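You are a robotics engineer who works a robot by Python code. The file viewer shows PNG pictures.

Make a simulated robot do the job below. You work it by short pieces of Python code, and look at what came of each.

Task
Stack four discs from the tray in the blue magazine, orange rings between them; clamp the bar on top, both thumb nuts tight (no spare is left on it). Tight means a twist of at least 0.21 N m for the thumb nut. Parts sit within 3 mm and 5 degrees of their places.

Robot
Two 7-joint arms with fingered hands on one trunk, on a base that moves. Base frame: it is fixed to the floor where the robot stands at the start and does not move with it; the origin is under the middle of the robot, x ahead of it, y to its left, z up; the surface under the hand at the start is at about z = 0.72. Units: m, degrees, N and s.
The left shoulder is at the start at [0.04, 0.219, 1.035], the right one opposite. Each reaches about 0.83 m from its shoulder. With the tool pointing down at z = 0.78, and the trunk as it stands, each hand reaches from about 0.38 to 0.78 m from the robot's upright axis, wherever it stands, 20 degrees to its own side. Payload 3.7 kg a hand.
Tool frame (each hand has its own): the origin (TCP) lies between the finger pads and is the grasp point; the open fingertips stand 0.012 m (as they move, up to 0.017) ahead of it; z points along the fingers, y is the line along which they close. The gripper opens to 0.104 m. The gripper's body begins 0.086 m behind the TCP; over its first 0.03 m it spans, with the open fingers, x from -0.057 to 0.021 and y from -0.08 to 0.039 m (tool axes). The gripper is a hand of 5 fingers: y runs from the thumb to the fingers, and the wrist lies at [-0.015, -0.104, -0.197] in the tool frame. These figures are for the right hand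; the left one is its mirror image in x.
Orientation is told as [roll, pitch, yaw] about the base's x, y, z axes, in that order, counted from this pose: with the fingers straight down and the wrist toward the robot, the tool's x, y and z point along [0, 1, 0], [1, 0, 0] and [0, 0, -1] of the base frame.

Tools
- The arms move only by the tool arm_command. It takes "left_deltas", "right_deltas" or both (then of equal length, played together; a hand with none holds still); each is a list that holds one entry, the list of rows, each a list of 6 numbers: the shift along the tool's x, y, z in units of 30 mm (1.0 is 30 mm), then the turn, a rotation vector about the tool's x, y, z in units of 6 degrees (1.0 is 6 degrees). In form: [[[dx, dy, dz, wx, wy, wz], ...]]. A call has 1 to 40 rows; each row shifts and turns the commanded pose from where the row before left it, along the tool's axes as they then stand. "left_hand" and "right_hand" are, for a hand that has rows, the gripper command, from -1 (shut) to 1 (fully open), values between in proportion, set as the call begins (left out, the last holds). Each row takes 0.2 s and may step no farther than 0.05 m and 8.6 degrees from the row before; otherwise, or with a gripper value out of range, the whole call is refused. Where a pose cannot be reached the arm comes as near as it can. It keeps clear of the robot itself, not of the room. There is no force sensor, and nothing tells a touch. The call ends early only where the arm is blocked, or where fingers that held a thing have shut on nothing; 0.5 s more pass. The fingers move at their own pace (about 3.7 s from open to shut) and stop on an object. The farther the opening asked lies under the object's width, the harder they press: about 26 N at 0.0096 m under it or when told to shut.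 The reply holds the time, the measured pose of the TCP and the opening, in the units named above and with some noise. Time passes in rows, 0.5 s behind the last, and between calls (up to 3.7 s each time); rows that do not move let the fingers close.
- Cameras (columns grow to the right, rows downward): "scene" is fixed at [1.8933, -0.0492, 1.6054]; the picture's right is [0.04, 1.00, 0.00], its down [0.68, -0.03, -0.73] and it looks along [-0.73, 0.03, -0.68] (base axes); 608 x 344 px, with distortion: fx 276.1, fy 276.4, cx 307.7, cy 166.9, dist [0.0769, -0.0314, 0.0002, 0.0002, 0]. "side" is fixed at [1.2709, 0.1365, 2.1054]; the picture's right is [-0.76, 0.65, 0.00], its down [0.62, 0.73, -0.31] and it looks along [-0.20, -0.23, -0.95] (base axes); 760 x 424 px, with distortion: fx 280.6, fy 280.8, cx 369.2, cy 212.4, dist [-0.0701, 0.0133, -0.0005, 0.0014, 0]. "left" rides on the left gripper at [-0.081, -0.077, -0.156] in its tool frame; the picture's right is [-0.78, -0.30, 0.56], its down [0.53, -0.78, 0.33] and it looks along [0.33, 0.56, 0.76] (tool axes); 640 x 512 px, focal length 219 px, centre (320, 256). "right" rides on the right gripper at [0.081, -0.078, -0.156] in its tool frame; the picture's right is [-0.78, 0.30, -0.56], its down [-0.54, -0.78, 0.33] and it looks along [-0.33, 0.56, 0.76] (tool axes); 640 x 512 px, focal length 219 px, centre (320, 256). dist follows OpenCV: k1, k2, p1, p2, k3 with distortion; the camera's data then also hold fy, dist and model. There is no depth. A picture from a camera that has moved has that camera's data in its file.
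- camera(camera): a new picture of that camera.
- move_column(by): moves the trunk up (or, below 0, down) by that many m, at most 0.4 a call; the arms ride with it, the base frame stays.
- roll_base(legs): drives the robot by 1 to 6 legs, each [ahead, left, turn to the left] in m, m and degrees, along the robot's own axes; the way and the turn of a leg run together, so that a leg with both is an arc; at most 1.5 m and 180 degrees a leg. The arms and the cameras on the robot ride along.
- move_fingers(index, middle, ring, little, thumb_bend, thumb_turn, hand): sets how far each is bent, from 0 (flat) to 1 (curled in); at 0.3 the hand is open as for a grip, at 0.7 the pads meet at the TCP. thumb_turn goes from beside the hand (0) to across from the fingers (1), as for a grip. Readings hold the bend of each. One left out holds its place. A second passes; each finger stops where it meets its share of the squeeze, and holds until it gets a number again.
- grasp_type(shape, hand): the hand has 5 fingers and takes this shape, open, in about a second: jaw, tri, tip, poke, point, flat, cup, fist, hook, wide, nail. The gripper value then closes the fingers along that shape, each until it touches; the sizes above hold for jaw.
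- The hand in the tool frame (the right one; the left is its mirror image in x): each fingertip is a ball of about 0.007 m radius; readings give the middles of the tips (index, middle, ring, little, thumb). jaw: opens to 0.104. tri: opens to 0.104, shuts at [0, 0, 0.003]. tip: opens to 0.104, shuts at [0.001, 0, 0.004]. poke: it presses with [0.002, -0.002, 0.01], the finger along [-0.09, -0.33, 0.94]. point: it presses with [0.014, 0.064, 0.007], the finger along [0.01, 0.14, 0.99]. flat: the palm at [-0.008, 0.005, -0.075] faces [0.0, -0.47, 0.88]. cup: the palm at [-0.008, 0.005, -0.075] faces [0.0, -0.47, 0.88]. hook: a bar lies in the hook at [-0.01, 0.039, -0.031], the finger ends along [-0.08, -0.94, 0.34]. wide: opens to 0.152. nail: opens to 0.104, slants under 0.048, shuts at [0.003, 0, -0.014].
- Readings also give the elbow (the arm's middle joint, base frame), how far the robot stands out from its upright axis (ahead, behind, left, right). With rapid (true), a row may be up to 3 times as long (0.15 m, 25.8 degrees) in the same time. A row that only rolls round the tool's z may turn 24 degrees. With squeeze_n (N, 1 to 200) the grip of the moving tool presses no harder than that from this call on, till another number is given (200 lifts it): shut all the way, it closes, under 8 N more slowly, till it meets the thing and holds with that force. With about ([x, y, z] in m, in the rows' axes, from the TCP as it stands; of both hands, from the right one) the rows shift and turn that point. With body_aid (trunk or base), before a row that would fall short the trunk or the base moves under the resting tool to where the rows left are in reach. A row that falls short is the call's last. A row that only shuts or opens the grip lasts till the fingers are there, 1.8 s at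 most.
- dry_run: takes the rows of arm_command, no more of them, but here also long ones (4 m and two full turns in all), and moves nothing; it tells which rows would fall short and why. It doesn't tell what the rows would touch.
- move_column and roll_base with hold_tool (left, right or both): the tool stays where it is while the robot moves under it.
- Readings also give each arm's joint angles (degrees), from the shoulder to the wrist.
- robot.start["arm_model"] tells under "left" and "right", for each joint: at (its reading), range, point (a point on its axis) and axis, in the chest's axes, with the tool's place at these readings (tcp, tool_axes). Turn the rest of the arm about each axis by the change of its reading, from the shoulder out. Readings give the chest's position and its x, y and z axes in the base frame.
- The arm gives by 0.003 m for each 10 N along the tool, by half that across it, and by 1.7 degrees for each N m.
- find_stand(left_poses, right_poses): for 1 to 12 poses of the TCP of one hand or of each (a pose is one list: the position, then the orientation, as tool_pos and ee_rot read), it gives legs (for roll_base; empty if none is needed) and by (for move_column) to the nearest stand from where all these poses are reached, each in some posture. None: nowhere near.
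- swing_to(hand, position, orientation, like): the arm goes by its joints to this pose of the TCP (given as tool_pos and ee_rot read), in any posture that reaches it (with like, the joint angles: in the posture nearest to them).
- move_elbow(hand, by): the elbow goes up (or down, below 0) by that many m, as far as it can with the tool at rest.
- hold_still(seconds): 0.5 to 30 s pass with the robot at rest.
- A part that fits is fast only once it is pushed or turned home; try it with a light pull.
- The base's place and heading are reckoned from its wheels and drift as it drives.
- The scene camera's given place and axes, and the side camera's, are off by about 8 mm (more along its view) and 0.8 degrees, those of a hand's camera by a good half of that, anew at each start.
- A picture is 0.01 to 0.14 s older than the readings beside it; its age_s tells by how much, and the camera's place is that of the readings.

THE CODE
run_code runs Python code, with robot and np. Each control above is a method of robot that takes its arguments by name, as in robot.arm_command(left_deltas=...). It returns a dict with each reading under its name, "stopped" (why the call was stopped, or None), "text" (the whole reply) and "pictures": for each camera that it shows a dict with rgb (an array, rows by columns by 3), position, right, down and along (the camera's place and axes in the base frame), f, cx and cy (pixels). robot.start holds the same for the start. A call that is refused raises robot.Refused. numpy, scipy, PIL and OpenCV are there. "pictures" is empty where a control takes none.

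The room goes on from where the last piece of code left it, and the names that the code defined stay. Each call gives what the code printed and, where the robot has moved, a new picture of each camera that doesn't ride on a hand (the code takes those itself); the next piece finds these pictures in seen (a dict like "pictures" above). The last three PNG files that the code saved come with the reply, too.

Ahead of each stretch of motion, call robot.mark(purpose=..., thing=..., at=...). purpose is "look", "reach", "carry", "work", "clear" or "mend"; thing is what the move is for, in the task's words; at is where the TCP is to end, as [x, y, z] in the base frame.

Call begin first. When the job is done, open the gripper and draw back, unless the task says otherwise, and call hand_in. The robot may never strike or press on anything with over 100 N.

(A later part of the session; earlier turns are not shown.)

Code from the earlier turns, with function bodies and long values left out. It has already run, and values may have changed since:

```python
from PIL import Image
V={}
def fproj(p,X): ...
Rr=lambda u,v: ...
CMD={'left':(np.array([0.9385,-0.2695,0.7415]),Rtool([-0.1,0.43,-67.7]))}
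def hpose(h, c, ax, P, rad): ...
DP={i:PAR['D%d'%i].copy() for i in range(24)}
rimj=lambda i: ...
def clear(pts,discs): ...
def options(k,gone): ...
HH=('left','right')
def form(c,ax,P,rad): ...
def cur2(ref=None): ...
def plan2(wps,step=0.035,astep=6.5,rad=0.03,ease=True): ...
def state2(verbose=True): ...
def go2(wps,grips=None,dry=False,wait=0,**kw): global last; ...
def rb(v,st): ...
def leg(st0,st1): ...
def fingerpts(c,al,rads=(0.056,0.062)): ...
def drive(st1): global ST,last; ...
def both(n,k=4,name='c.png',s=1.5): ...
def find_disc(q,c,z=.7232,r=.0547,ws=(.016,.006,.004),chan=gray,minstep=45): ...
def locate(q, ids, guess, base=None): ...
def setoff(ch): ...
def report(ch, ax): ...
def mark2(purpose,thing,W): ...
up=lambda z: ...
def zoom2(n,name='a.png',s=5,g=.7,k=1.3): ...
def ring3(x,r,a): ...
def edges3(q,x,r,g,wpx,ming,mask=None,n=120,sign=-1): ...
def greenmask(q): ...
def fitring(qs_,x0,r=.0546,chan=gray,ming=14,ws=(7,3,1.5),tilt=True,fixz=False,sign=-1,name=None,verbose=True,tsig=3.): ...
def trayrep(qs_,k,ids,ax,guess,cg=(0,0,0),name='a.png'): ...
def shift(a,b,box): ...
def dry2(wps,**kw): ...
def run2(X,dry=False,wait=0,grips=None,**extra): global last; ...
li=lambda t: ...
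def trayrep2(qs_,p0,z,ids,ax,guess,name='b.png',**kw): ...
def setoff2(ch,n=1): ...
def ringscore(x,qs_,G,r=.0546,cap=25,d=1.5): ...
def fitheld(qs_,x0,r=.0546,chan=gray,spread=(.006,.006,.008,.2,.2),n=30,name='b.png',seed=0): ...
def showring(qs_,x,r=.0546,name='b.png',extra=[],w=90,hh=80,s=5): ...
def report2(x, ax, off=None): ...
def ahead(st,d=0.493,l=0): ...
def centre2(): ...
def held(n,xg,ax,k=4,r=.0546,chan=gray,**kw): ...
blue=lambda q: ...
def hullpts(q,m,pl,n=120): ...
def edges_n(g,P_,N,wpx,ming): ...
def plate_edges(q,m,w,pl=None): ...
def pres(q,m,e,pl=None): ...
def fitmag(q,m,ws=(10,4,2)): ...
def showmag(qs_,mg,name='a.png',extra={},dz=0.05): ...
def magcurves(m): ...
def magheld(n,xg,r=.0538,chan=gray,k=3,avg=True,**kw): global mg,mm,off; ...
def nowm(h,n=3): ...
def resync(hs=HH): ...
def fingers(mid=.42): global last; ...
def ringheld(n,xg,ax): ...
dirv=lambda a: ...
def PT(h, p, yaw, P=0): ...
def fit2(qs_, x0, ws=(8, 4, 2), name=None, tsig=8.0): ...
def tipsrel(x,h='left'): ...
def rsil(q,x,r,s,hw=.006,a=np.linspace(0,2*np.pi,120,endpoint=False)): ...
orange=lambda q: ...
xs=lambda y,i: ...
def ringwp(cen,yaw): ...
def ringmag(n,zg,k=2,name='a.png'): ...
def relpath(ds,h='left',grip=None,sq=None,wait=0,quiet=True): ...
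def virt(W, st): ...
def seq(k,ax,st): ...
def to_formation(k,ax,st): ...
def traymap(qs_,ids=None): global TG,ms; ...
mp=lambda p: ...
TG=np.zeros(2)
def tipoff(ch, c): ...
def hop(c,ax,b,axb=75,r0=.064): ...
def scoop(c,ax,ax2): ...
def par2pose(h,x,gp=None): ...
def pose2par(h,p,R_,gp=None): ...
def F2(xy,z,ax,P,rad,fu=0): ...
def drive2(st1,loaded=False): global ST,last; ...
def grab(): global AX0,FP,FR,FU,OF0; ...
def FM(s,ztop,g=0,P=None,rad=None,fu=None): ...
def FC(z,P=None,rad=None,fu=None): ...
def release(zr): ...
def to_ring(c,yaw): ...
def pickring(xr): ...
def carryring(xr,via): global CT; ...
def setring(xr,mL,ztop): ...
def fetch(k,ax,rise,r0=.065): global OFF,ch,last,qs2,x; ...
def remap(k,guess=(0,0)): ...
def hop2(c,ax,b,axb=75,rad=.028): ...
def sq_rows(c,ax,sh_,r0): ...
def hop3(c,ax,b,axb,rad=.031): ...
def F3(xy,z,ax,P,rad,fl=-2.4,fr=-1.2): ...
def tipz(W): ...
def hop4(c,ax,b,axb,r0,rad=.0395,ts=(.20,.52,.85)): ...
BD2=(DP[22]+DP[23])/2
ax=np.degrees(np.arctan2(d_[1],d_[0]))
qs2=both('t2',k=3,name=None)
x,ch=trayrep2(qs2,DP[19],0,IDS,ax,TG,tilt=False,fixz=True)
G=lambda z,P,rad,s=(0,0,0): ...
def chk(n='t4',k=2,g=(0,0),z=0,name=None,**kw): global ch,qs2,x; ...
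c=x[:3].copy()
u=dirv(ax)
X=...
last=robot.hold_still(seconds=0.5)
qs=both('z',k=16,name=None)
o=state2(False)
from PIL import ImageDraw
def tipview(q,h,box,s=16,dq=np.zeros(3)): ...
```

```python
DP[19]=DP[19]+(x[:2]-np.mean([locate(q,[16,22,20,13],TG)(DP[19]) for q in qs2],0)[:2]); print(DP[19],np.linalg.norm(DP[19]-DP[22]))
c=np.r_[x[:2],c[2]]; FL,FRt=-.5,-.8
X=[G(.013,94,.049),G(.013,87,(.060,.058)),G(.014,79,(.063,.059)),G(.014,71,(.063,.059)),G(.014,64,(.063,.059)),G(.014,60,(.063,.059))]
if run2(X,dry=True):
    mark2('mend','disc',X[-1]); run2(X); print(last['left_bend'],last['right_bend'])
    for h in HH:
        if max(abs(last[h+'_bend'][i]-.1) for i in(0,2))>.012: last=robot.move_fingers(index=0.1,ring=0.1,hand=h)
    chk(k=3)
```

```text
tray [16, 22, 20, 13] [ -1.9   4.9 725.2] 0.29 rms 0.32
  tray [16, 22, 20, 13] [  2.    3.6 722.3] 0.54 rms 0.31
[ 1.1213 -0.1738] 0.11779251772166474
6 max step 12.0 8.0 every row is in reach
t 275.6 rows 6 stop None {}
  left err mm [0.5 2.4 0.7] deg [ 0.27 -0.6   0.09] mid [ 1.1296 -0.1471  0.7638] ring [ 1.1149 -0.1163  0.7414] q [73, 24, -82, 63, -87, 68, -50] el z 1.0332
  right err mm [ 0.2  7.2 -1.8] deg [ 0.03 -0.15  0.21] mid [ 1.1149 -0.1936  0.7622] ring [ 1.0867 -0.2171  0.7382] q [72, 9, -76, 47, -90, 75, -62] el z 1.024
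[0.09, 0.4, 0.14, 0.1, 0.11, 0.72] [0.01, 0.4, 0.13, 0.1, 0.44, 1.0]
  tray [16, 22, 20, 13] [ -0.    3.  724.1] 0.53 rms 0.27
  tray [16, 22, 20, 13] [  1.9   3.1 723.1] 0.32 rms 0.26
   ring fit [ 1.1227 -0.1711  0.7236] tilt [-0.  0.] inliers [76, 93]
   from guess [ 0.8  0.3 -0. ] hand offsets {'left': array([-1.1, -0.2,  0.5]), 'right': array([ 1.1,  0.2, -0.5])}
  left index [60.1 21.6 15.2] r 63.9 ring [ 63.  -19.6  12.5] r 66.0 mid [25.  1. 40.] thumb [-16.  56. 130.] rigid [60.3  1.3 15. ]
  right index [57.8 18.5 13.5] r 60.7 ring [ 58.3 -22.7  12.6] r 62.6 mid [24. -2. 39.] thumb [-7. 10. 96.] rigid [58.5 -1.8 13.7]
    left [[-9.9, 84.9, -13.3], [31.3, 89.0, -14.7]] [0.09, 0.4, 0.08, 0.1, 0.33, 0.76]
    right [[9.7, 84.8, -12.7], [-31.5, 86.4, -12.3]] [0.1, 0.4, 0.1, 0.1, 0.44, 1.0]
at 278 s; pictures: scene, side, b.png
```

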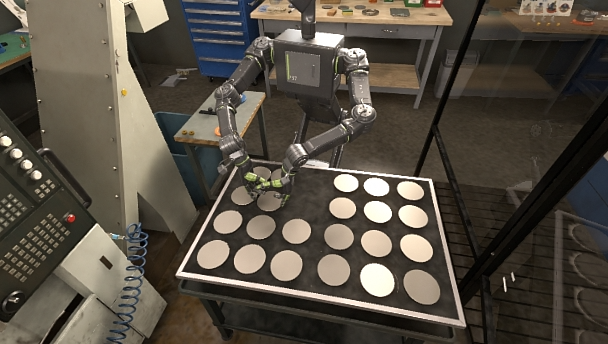

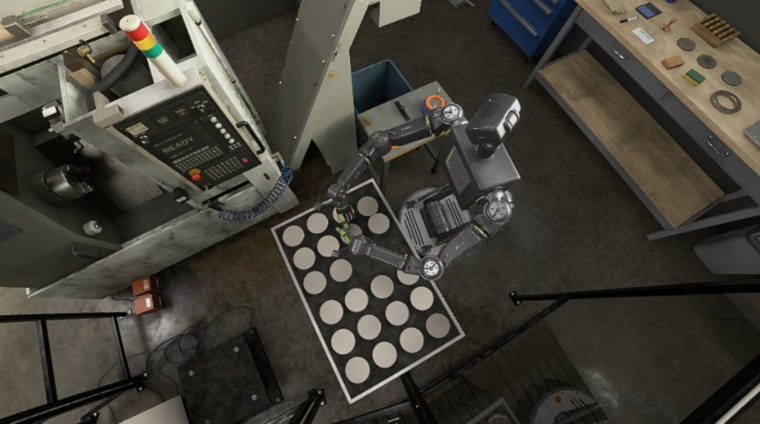

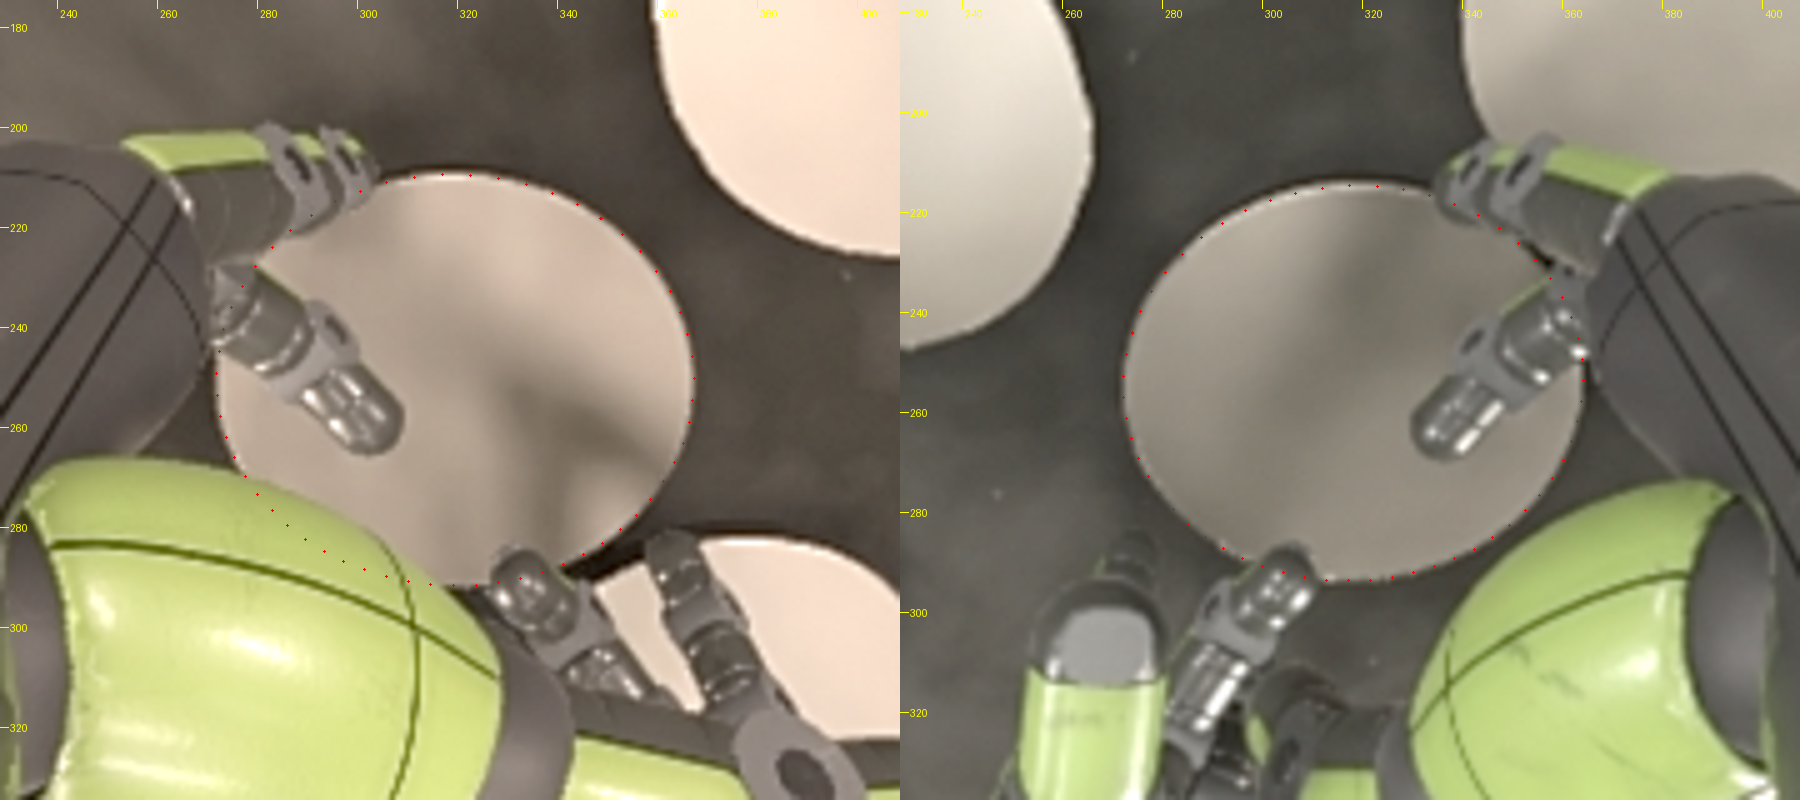

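```python
c=x[:3].copy(); tipoff(ch,c); FL,FRt=-1.8,-1.0
X=[G(.006,60,(.060,.0585)),G(-.0005,60,.0575),G(-.0018,60,.054),G(-.003,60,.049),G(-.003,60,.042),G(-.0028,60,.036)]
if run2(X,dry=True):
    mark2('reach','disc',X[-1]); run2(X,wait=1); chk(k=3)
```

```text
OFF {'left': array([-1.5, -3.5,  1.3]), 'right': array([ 1.2, -7.9,  1.9])}
6 max step 8.3 1.3 every row is in reach
t 280.0 rows 6 stop None {}
  left err mm [ 1.5 11.8 -0.2] deg [-2.14 -0.16 -0.07] mid [ 1.123  -0.1602  0.7472] ring [ 1.1166 -0.1128  0.721 ] q [73, 18, -83, 57, -87, 69, -50] el z 1.0331
  right err mm [-2.5 -3.5 -0.3] deg [-2.34  0.07  0.27] mid [ 1.1203 -0.1855  0.7487] ring [ 1.0876 -0.2194  0.722 ] q [72, 4, -77, 40, -91, 74, -63] el z 1.0234
  tray [16, 22, 20, 13] [ -1.3   4.1 723. ] 0.48 rms 0.24
  tray [16, 22, 20, 13] [  1.5   2.9 725.1] 0.37 rms 0.23
   ring fit [ 1.1218 -0.1707  0.724 ] tilt [0. 0.] inliers [59, 58]
   from guess [ 0.8  0.2 -0. ] hand offsets {'left': array([-1.5,  0.6, -1.1]), 'right': array([ 1.5, -0.6,  1.1])}
  left index [57.3 19.6 -2.6] r 60.5 ring [ 53.7 -20.5  -2. ] r 57.5 mid [10. -0. 24.] thumb [-35.  57. 111.] rigid [46.2 -0.1  1. ]
  right index [53.9 22.2 -2.3] r 58.3 ring [ 56.5 -19.9  -3.1] r 59.9 mid [14.  1. 24.] thumb [-19.  15.  80.] rigid [49.9  1.2 -0.4]
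    left [[-9.4, 93.7, -21.2], [30.7, 92.4, -17.9]] [0.02, 0.4, 0.05, 0.1, 0.33, 0.77]
    right [[10.5, 88.6, -15.8], [-31.6, 91.5, -17.2]] [0.07, 0.4, 0.06, 0.1, 0.4, 1.0]
at 280 s; pictures: scene, side, b.png
```

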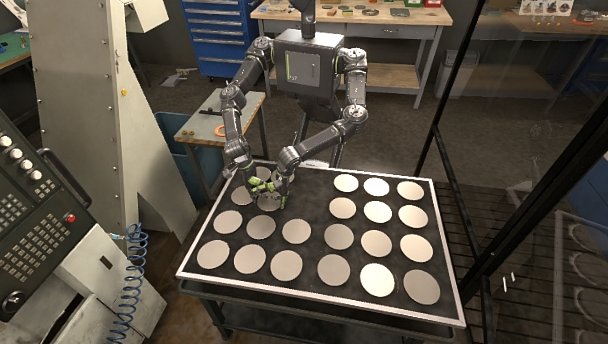

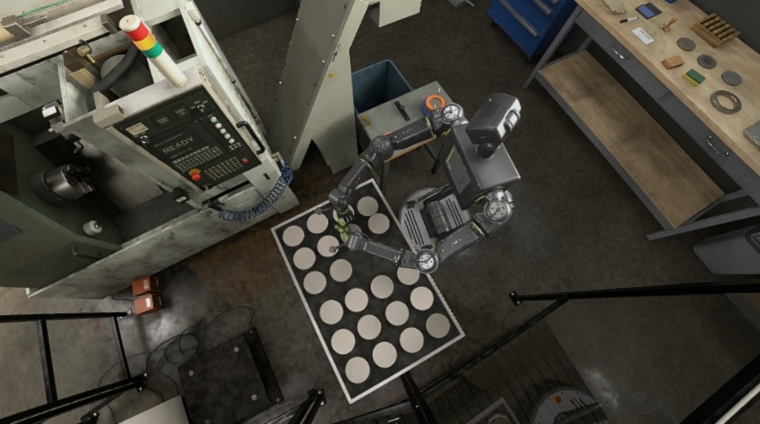

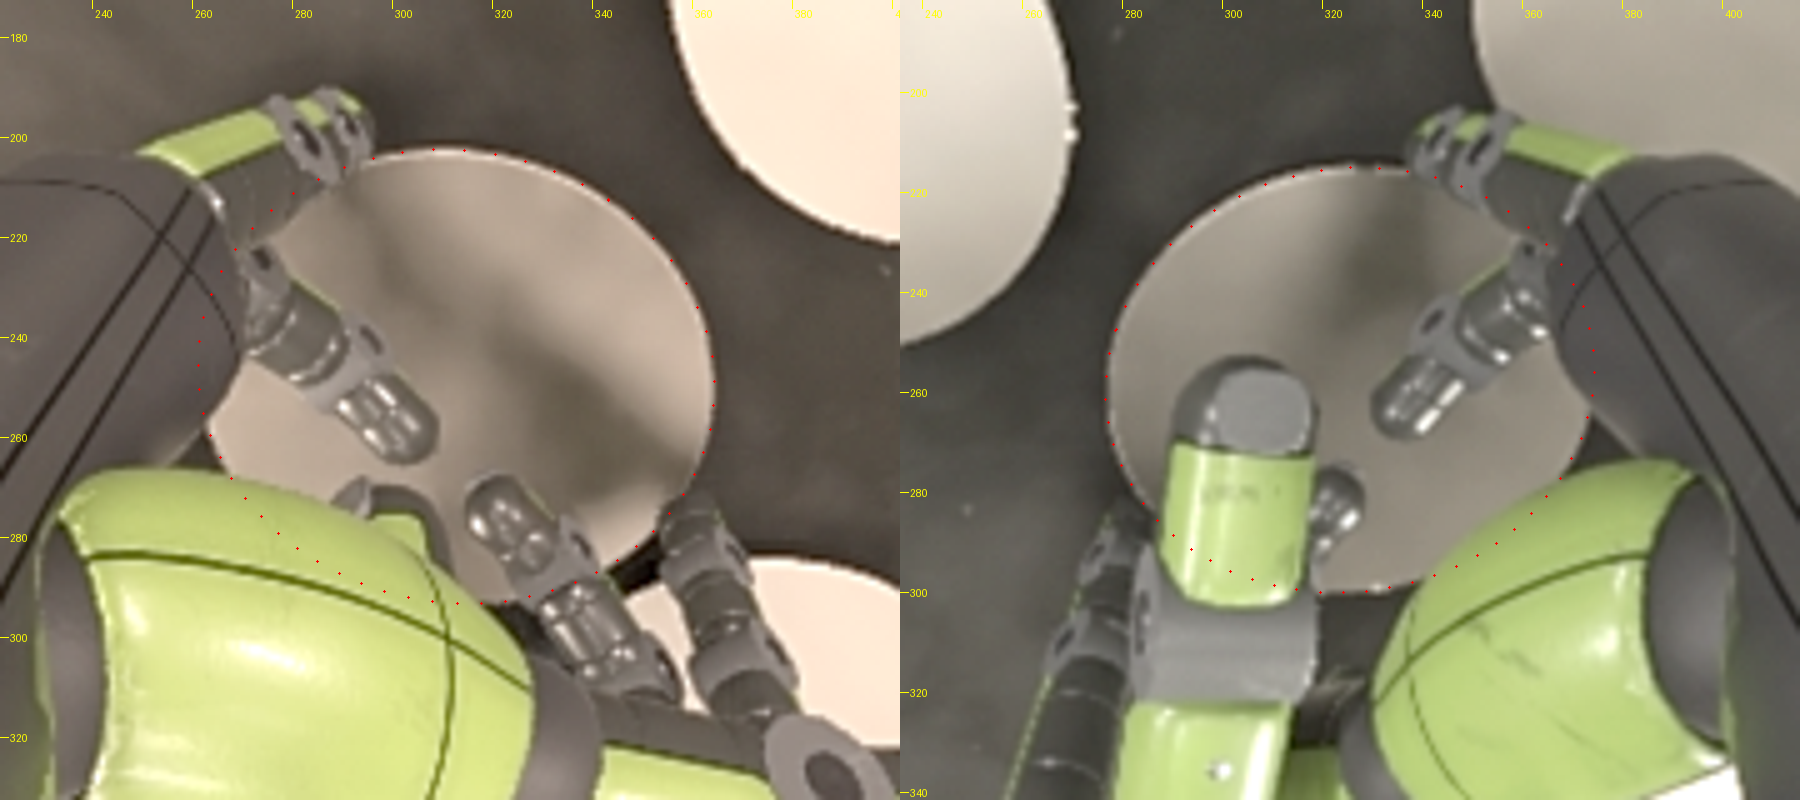

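```python
X=[G(.0022,68.3,.035),G(.0055,76.6,.0345),G(.009,84.9,.0345,.001*u),G(.013,93.2,.0345,.002*u),G(.018,100,.0345,.002*u)]
if run2(X,dry=True):
    mark2('carry','disc',X[-1]); run2(X); chk(k=1,g=.003*u[:2],z=.006,name=None,tilt=True,fixz=False,ws=(9,4,1.5)); report2(x,ax,{h:ch[h]-x[:3] for h in HH})
```

```text
5 max step 15.3 8.3 every row is in reach
t 281.5 rows 5 stop None {}
  left err mm [ 1.6 10.2 -8.4] deg [-3.13 -0.05 -0.09] mid [ 1.1311 -0.1378  0.7752] ring [ 1.1146 -0.1119  0.7248] q [54, 30, -60, 54, -59, 66, -85] el z 0.9632
  right err mm [-1.9 -4.4 -9. ] deg [-3.21  0.08  0.02] mid [ 1.1149 -0.2072  0.7754] ring [ 1.0872 -0.2169  0.7262] q [61, 12, -55, 29, -66, 78, -96] el z 0.9761
  tray [16, 22, 20, 13] [  0.4   3.2 723.6] 0.45 rms 0.48
  tray [16, 22, 20, 13] [  1.1   2.1 722.9] 0.63 rms 0.35
   ring fit [ 1.122  -0.1692  0.7297] tilt [-3.2  0.9] inliers [78, 72]
   from guess [-0.4 -0.1  6.4] hand offsets {'left': array([-0.3,  0.7,  0.3]), 'right': array([ 0.3, -0.7, -0.3])}
  left index [55.4 20.9 -8.2] r 59.2 ring [ 51.9 -23.6  -5.2] r 57.0 mid [32. -0. 45.] thumb [ 53.  57. 141.] rigid [45.4 -0.4  4.6]
  right index [53.  22.8  1.9] r 57.7 ring [ 55.3 -19.6  -3.1] r 58.7 mid [38.  4. 46.] thumb [ 48.  18. 112.] rigid [50.2  3.6  5.2]
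    left [[-11.3, 96.1, -24.8], [33.2, 95.0, -21.2]] [0.0, 0.4, 0.02, 0.1, 0.33, 0.77]
    right [[8.7, 87.9, -16.3], [-33.6, 93.3, -19.3]] [0.06, 0.4, 0.05, 0.1, 0.4, 1.0]
  left side up by -3.3 deg; front up by 0.1
  left index [56. 21. -5.] r 60.0 ring [ 52. -24.  -2.] r 57.0 mid [29. -0. 47.] little [ 62. -40.  21.] [0.0, 0.4, 0.02, 0.1, 0.33, 0.77]
  right index [53. 23. -1.] r 58.0 ring [ 55. -20.  -6.] r 58.0 mid [40.  4. 44.] little [ 70. -35.  14.] [0.06, 0.4, 0.05, 0.1, 0.4, 1.0]
at 282 s; pictures: scene, side, b.png
```

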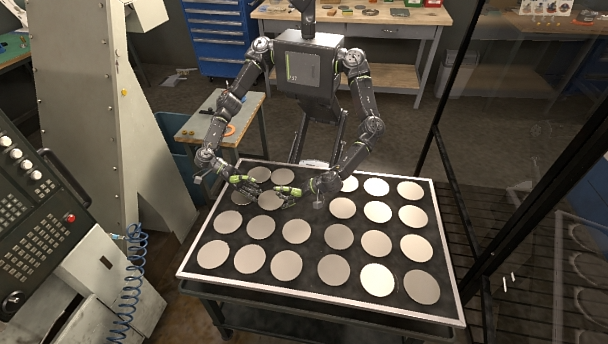

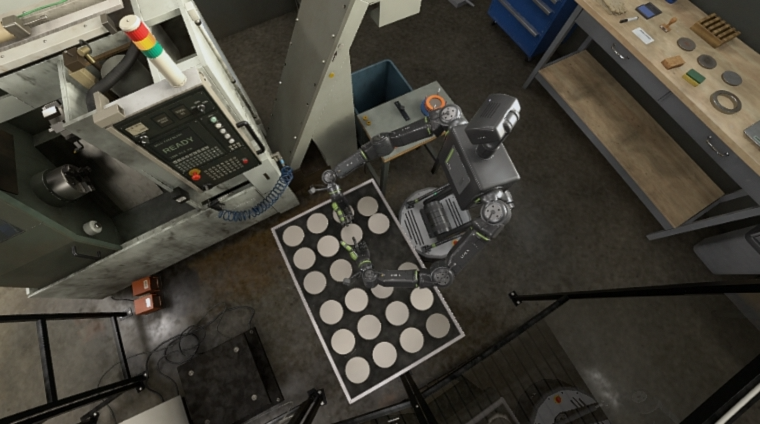

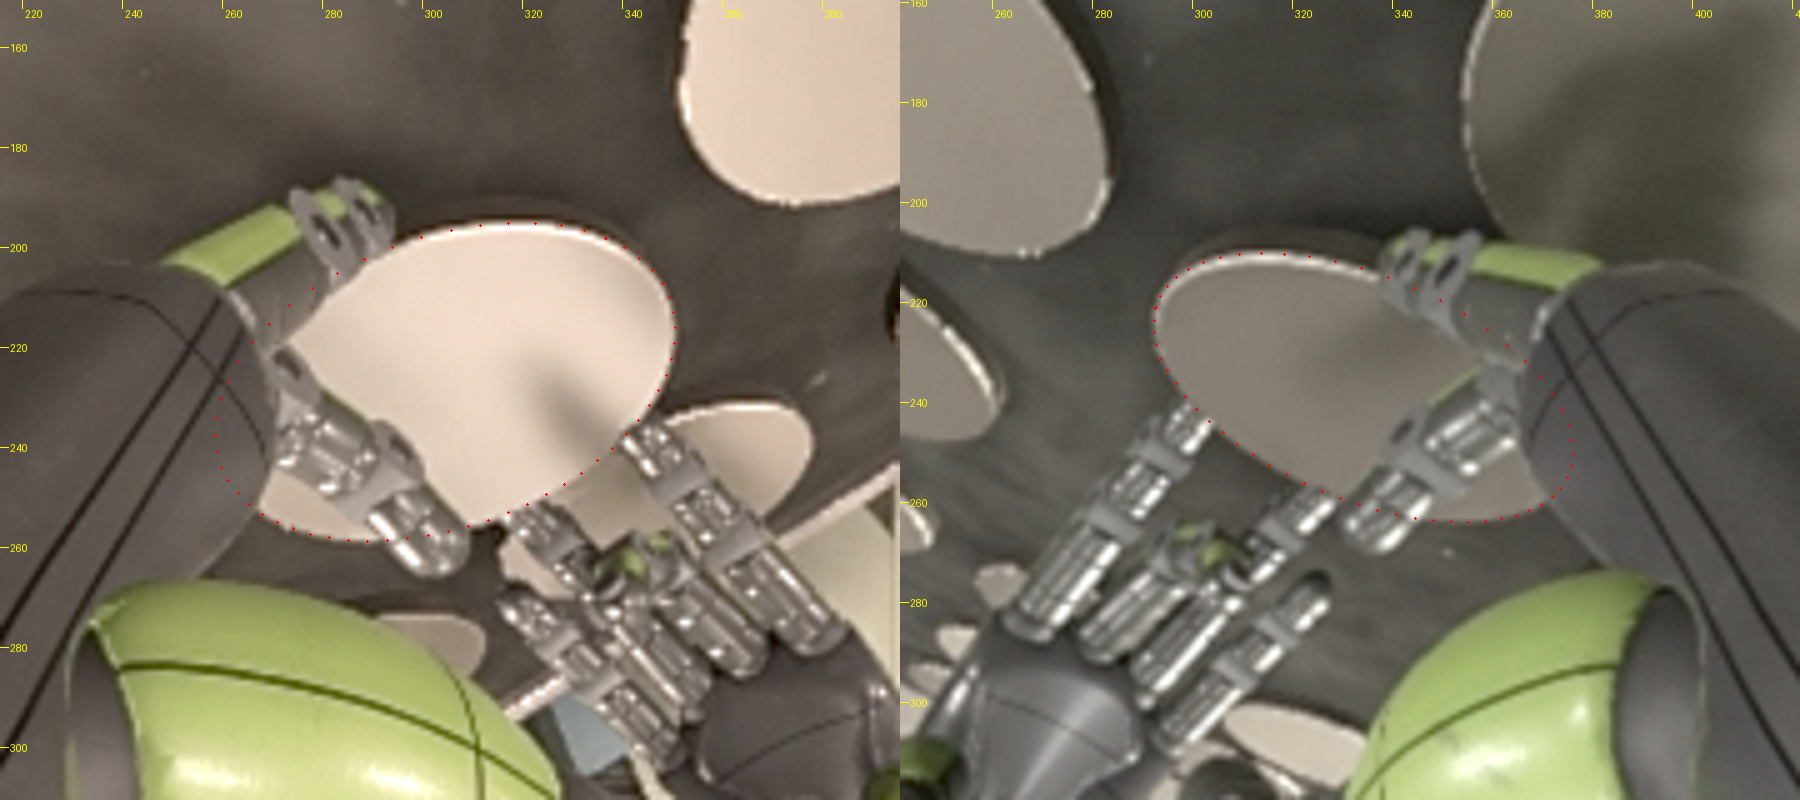

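```python
def hop5(c,ax,b,axb,rad=.035,ts=(.24,.55,.86),dl=.002):
    zt=c[2]; li=lambda t:c[:2]+(b[:2]-c[:2])*t; la=lambda t:ax+(axb-ax)*t; H=lambda t,z,P,r,k=1,ta=None:F3(li(t),zt+z,la(t if ta is None else ta),P,r,FL*k,FRt*k)+np.r_[0,0,dl*k,np.zeros(9)]
    return [H(.02,.032,104,rad,ta=.3),H(ts[0],.040,109,rad,ta=.6)]+[H(t,.041,113+2*(i>0),rad,ta=1) for i,t in enumerate(ts[1:])]+[H(1,.032,115,rad),H(1,.023,114,.038),H(1,.013,110,.047),H(1,.006,103,.058,.7),H(1,.006,95,.066,.4),H(1,.007,87,.069,.2),H(1,.008,79,.070,0),H(1,.008,71,.070,0)]
B2=mp(BD2); X=hop5(c+.002*u,ax,B2,68)
if run2(X,dry=True):
    mark2('carry','disc',X[5]); run2(X); qs2=both('t5',k=2); print(last['left_bend'],last['right_bend'])
```

```text
12 max step 47.7 8.0 every row is in reach
t 285.2 rows 12 stop None {}
  left err mm [-1.4  2.4 -0.5] deg [ 0.25 -0.11 -0.03] mid [ 1.0359 -0.2224  0.763 ] ring [ 1.0269 -0.1963  0.738 ] q [69, 22, -83, 74, -85, 57, -46] el z 1.0109
  right err mm [-1.5  5.5 -1.9] deg [ 0.33 -0.31  0.19] mid [ 1.0088 -0.2989  0.7631] ring [ 0.9772 -0.3187  0.7319] q [57, 39, -62, 77, -85, 72, -64] el z 0.9861
[0.0, 0.4, 0.17, 0.1, 0.33, 0.75] [0.17, 0.4, 0.12, 0.1, 0.6, 1.0]
at 285 s; pictures: scene, side, c.png
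```

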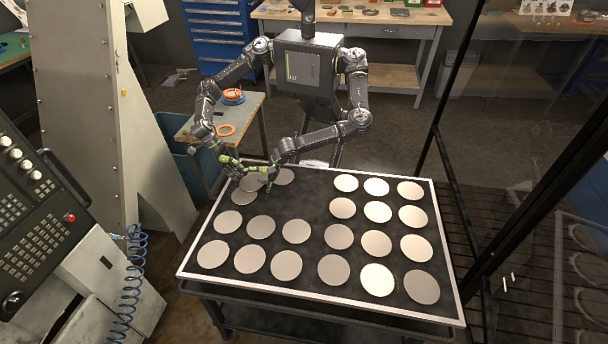

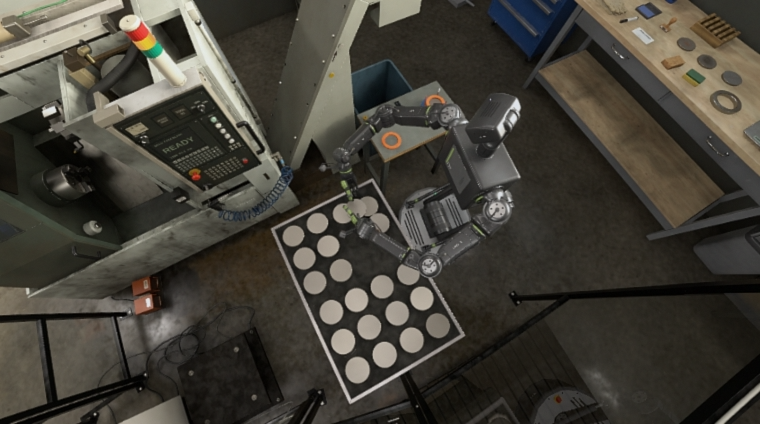

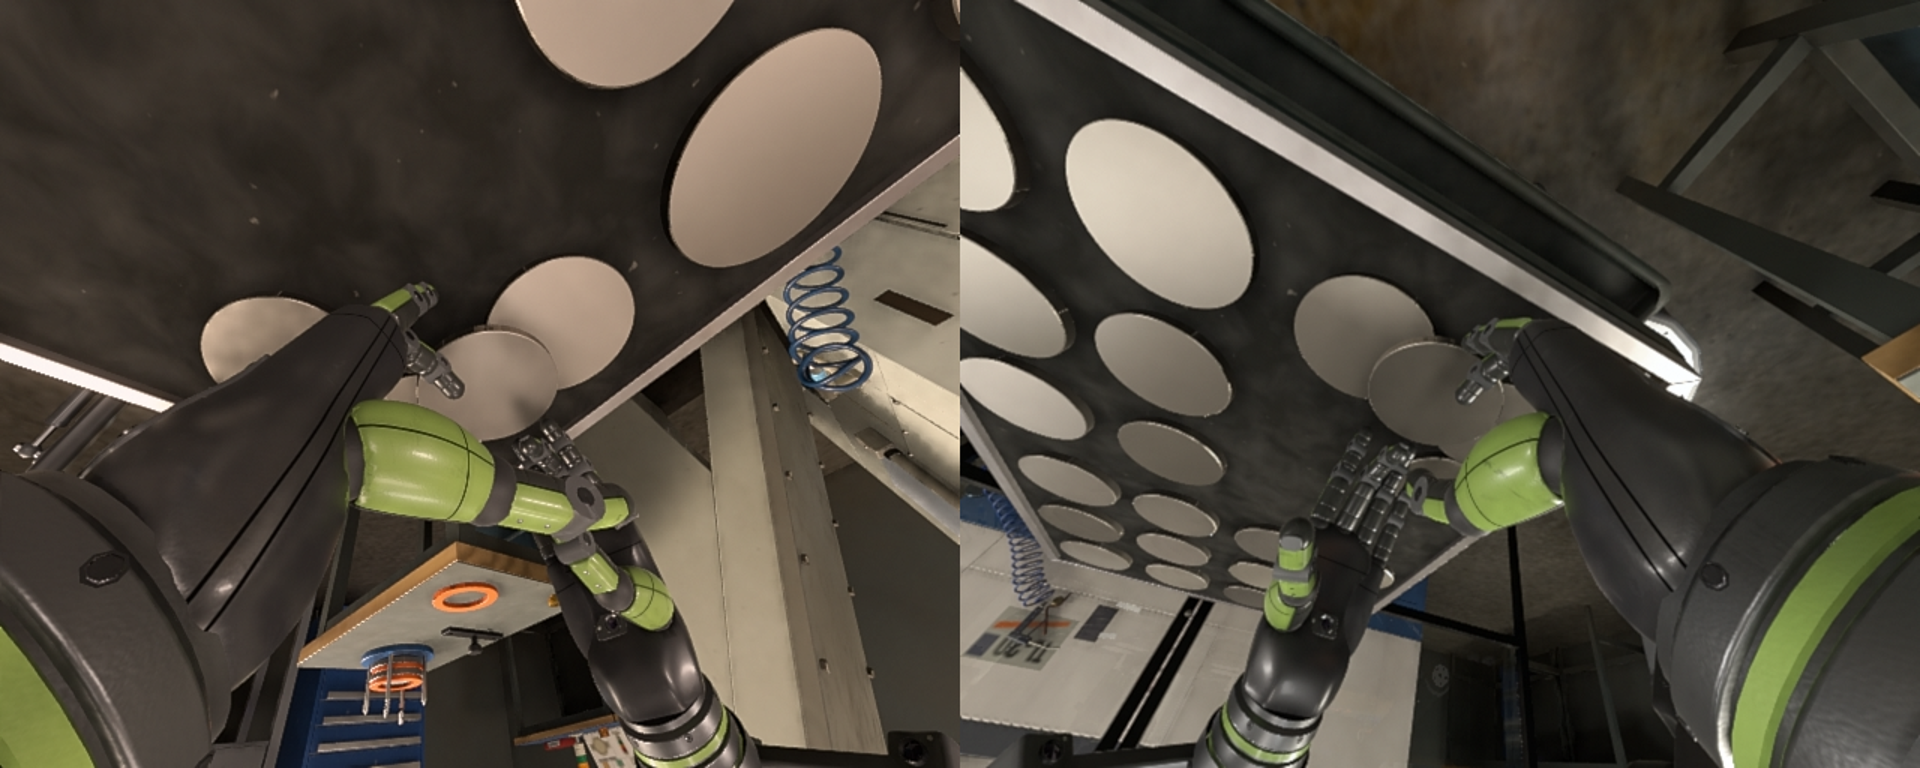

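```python
robot.mark(purpose='reach',thing='disc',at=[float(v) for v in CMD['left'][0]])
fingers(.38)
for h in HH:
    if max(abs(last[h+'_bend'][i]-.1) for i in(0,2))>.025: last=robot.move_fingers(index=0.1,ring=0.1,hand=h); print(last['left_bend'],last['right_bend'])
IDS=[16,20,13,21,14,18,10,8]
qs2=both('t4',k=2,name=None); x,ch=trayrep2(qs2,BD2,.0095,IDS,68,TG,tilt=False,ws=(10,4,1.5))
```

```text
left [[-0.0097, 0.0861, -0.0124], [0.0109, 0.0478, 0.0036], [0.031, 0.0871, -0.0135], [0.0502, 0.0718, -0.0295], [-0.0429, -0.0523, -0.0041]] [0.1, 0.38, 0.1, 0.1, 0.33, 0.75]
  right [[0.0103, 0.0862, -0.0129], [-0.0112, 0.0475, 0.0041], [-0.0312, 0.0871, -0.0129], [-0.0499, 0.0711, -0.0301], [0.0004, -0.0221, 0.0016]] [0.1, 0.38, 0.1, 0.1, 0.43, 1.0]
  tray [16, 20, 21] [ -0.9   1.7 723.3] 0.51 rms 0.27
  tray [16, 20, 13, 14, 18, 8] [  0.6   3.1 723.3] 0.12 rms 0.27
   ring fit [ 1.0219 -0.261   0.7326] tilt [0. 0.] inliers [67, 71]
   from guess [-1.8 -2.2  9.3] hand offsets {'left': array([-0.7, -1. , -0. ]), 'right': array([0.7, 1. , 0. ])}
  left index [71.1 20.  -1. ] r 73.8 ring [ 72.3 -20.7  -1.7] r 75.3 mid [44. -1. 30.] thumb [ 19.  53. 127.] rigid [71.8 -0.1  0.1]
  right index [70.  23.  -2.1] r 73.7 ring [ 70.4 -18.5  -2.8] r 72.8 mid [42.  2. 29.] thumb [22. 13. 96.] rigid [70.1  2.1 -1. ]
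at 287 s; pictures: scene, side, b.png
```

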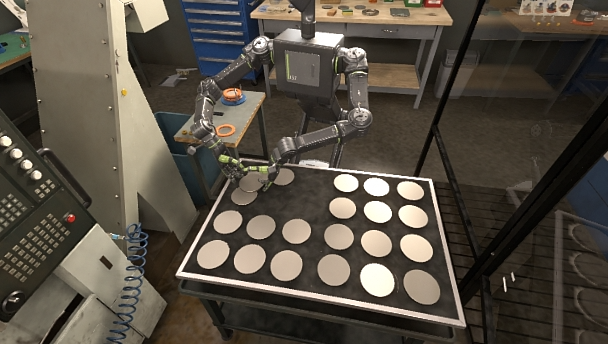

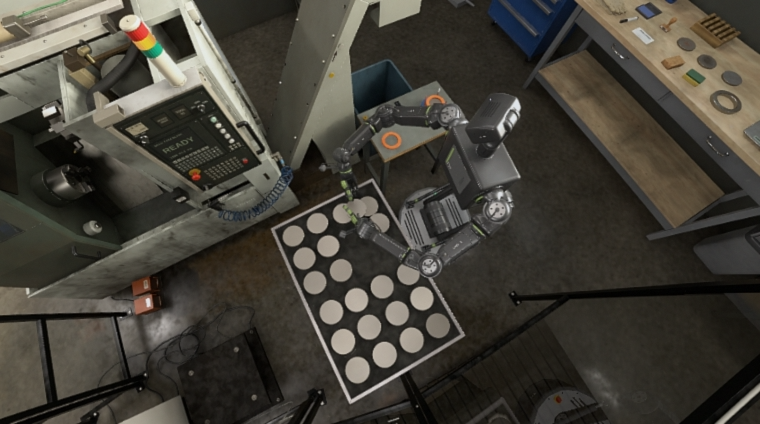

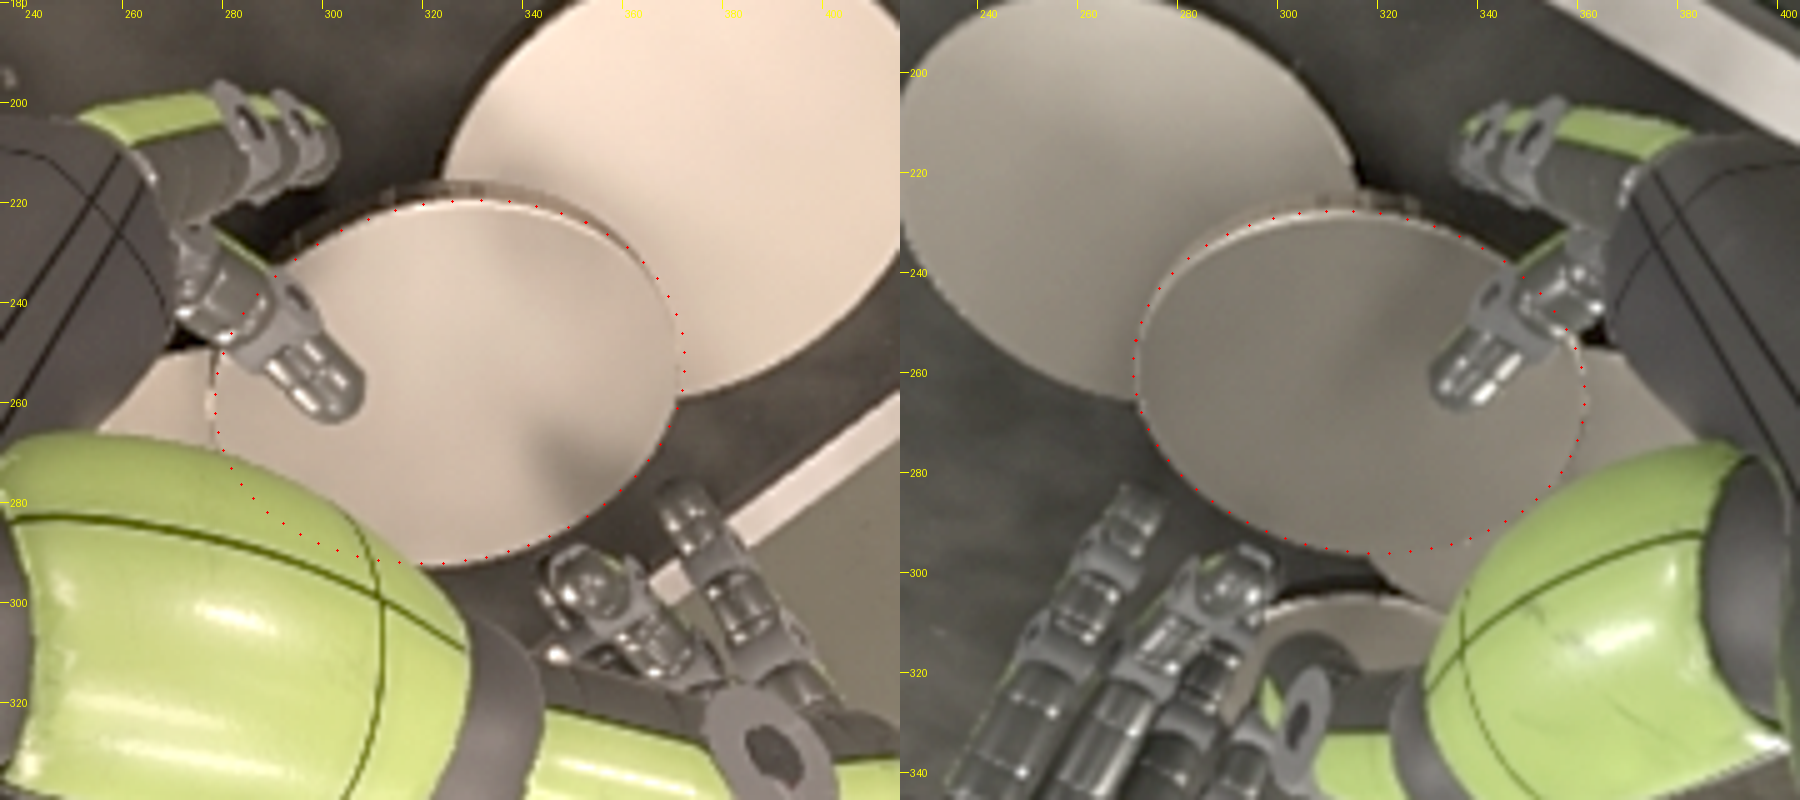

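```python
def scoop(c,ax,ax2):
    zt=c[2]; la=lambda t:ax+(ax2-ax)*t
    return [F2(c,zt-.006,ax,70,.067),F2(c,zt-.0105,ax,69,.062),F2(c,zt-.0118,ax,69,.055),F2(c,zt-.0108,ax,70,.047),F2(c,zt-.009,ax,74,.042),
       F2(c,zt-.007,ax,80,.041),F2(c,zt-.0045,ax,86,.040),F2(c,zt+.002,la(.1),92,.040),F2(c,zt+.013,la(.5),97,.039),F2(c,zt+.024,ax2,100,.039)]
c=x[:3].copy(); tipoff(ch,c); X=scoop(c,68,67)
if run2(X,dry=True):
    mark2('reach','disc',X[4]); run2(X,wait=1)
    qs2,xh=held('t5',centre2()+up(.008),67,k=1,r=.0538); print(last['left_fingertips'],last['right_fingertips'])
```

```text
OFF {'left': array([ 1.1, -3. ,  1.7]), 'right': array([ 2.1, -4.7,  3.3])}
10 max step 13.3 6.0 every row is in reach
t 289.9 rows 10 stop None {}
  left err mm [ 0.3  2.9 -1. ] deg [-0.47 -0.41  0.37] mid [ 1.0357 -0.2338  0.7971] ring [ 1.0206 -0.2164  0.7534] q [53, 25, -65, 70, -64, 54, -75] el z 0.95
  right err mm [-0.2  4.5 -2.1] deg [-0.49 -0.26  0.36] mid [ 1.0134 -0.2872  0.7924] ring [ 0.9879 -0.2921  0.7519] q [45, 39, -48, 68, -62, 72, -85] el z 0.951
   held [ 1.0245 -0.2664  0.7708] tilt [1.8 6.6] score 67.3
  left side up by -1.0 deg; front up by -6.7
  left index [ 46.  18. -12.] r 49.0 ring [ 45. -21. -19.] r 49.0 mid [34. -6. 26.] little [ 62. -42.  -7.] [0.09, 0.38, 0.09, 0.1, 0.33, 0.76]
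  right index [ 39.  21. -21.] r 44.0 ring [ 36. -21. -21.] r 41.0 mid [22. -4. 22.] little [ 52. -41.  -7.] [0.02, 0.35, 0.07, 0.1, 0.4, 1.0]
[[-0.0094, 0.0863, -0.0153], [0.01, 0.0475, 0.0026], [0.0308, 0.0888, -0.0148], [0.0502, 0.0718, -0.0295], [-0.0429, -0.0523, -0.0041]] [[0.0102, 0.0944, -0.0208], [-0.0096, 0.0532, 0.0041], [-0.031, 0.0908, -0.0168], [-0.0499, 0.0711, -0.0301], [0.0004, -0.0206, 0.003]]
at 291 s; pictures: scene, side, c.png, b.png
```

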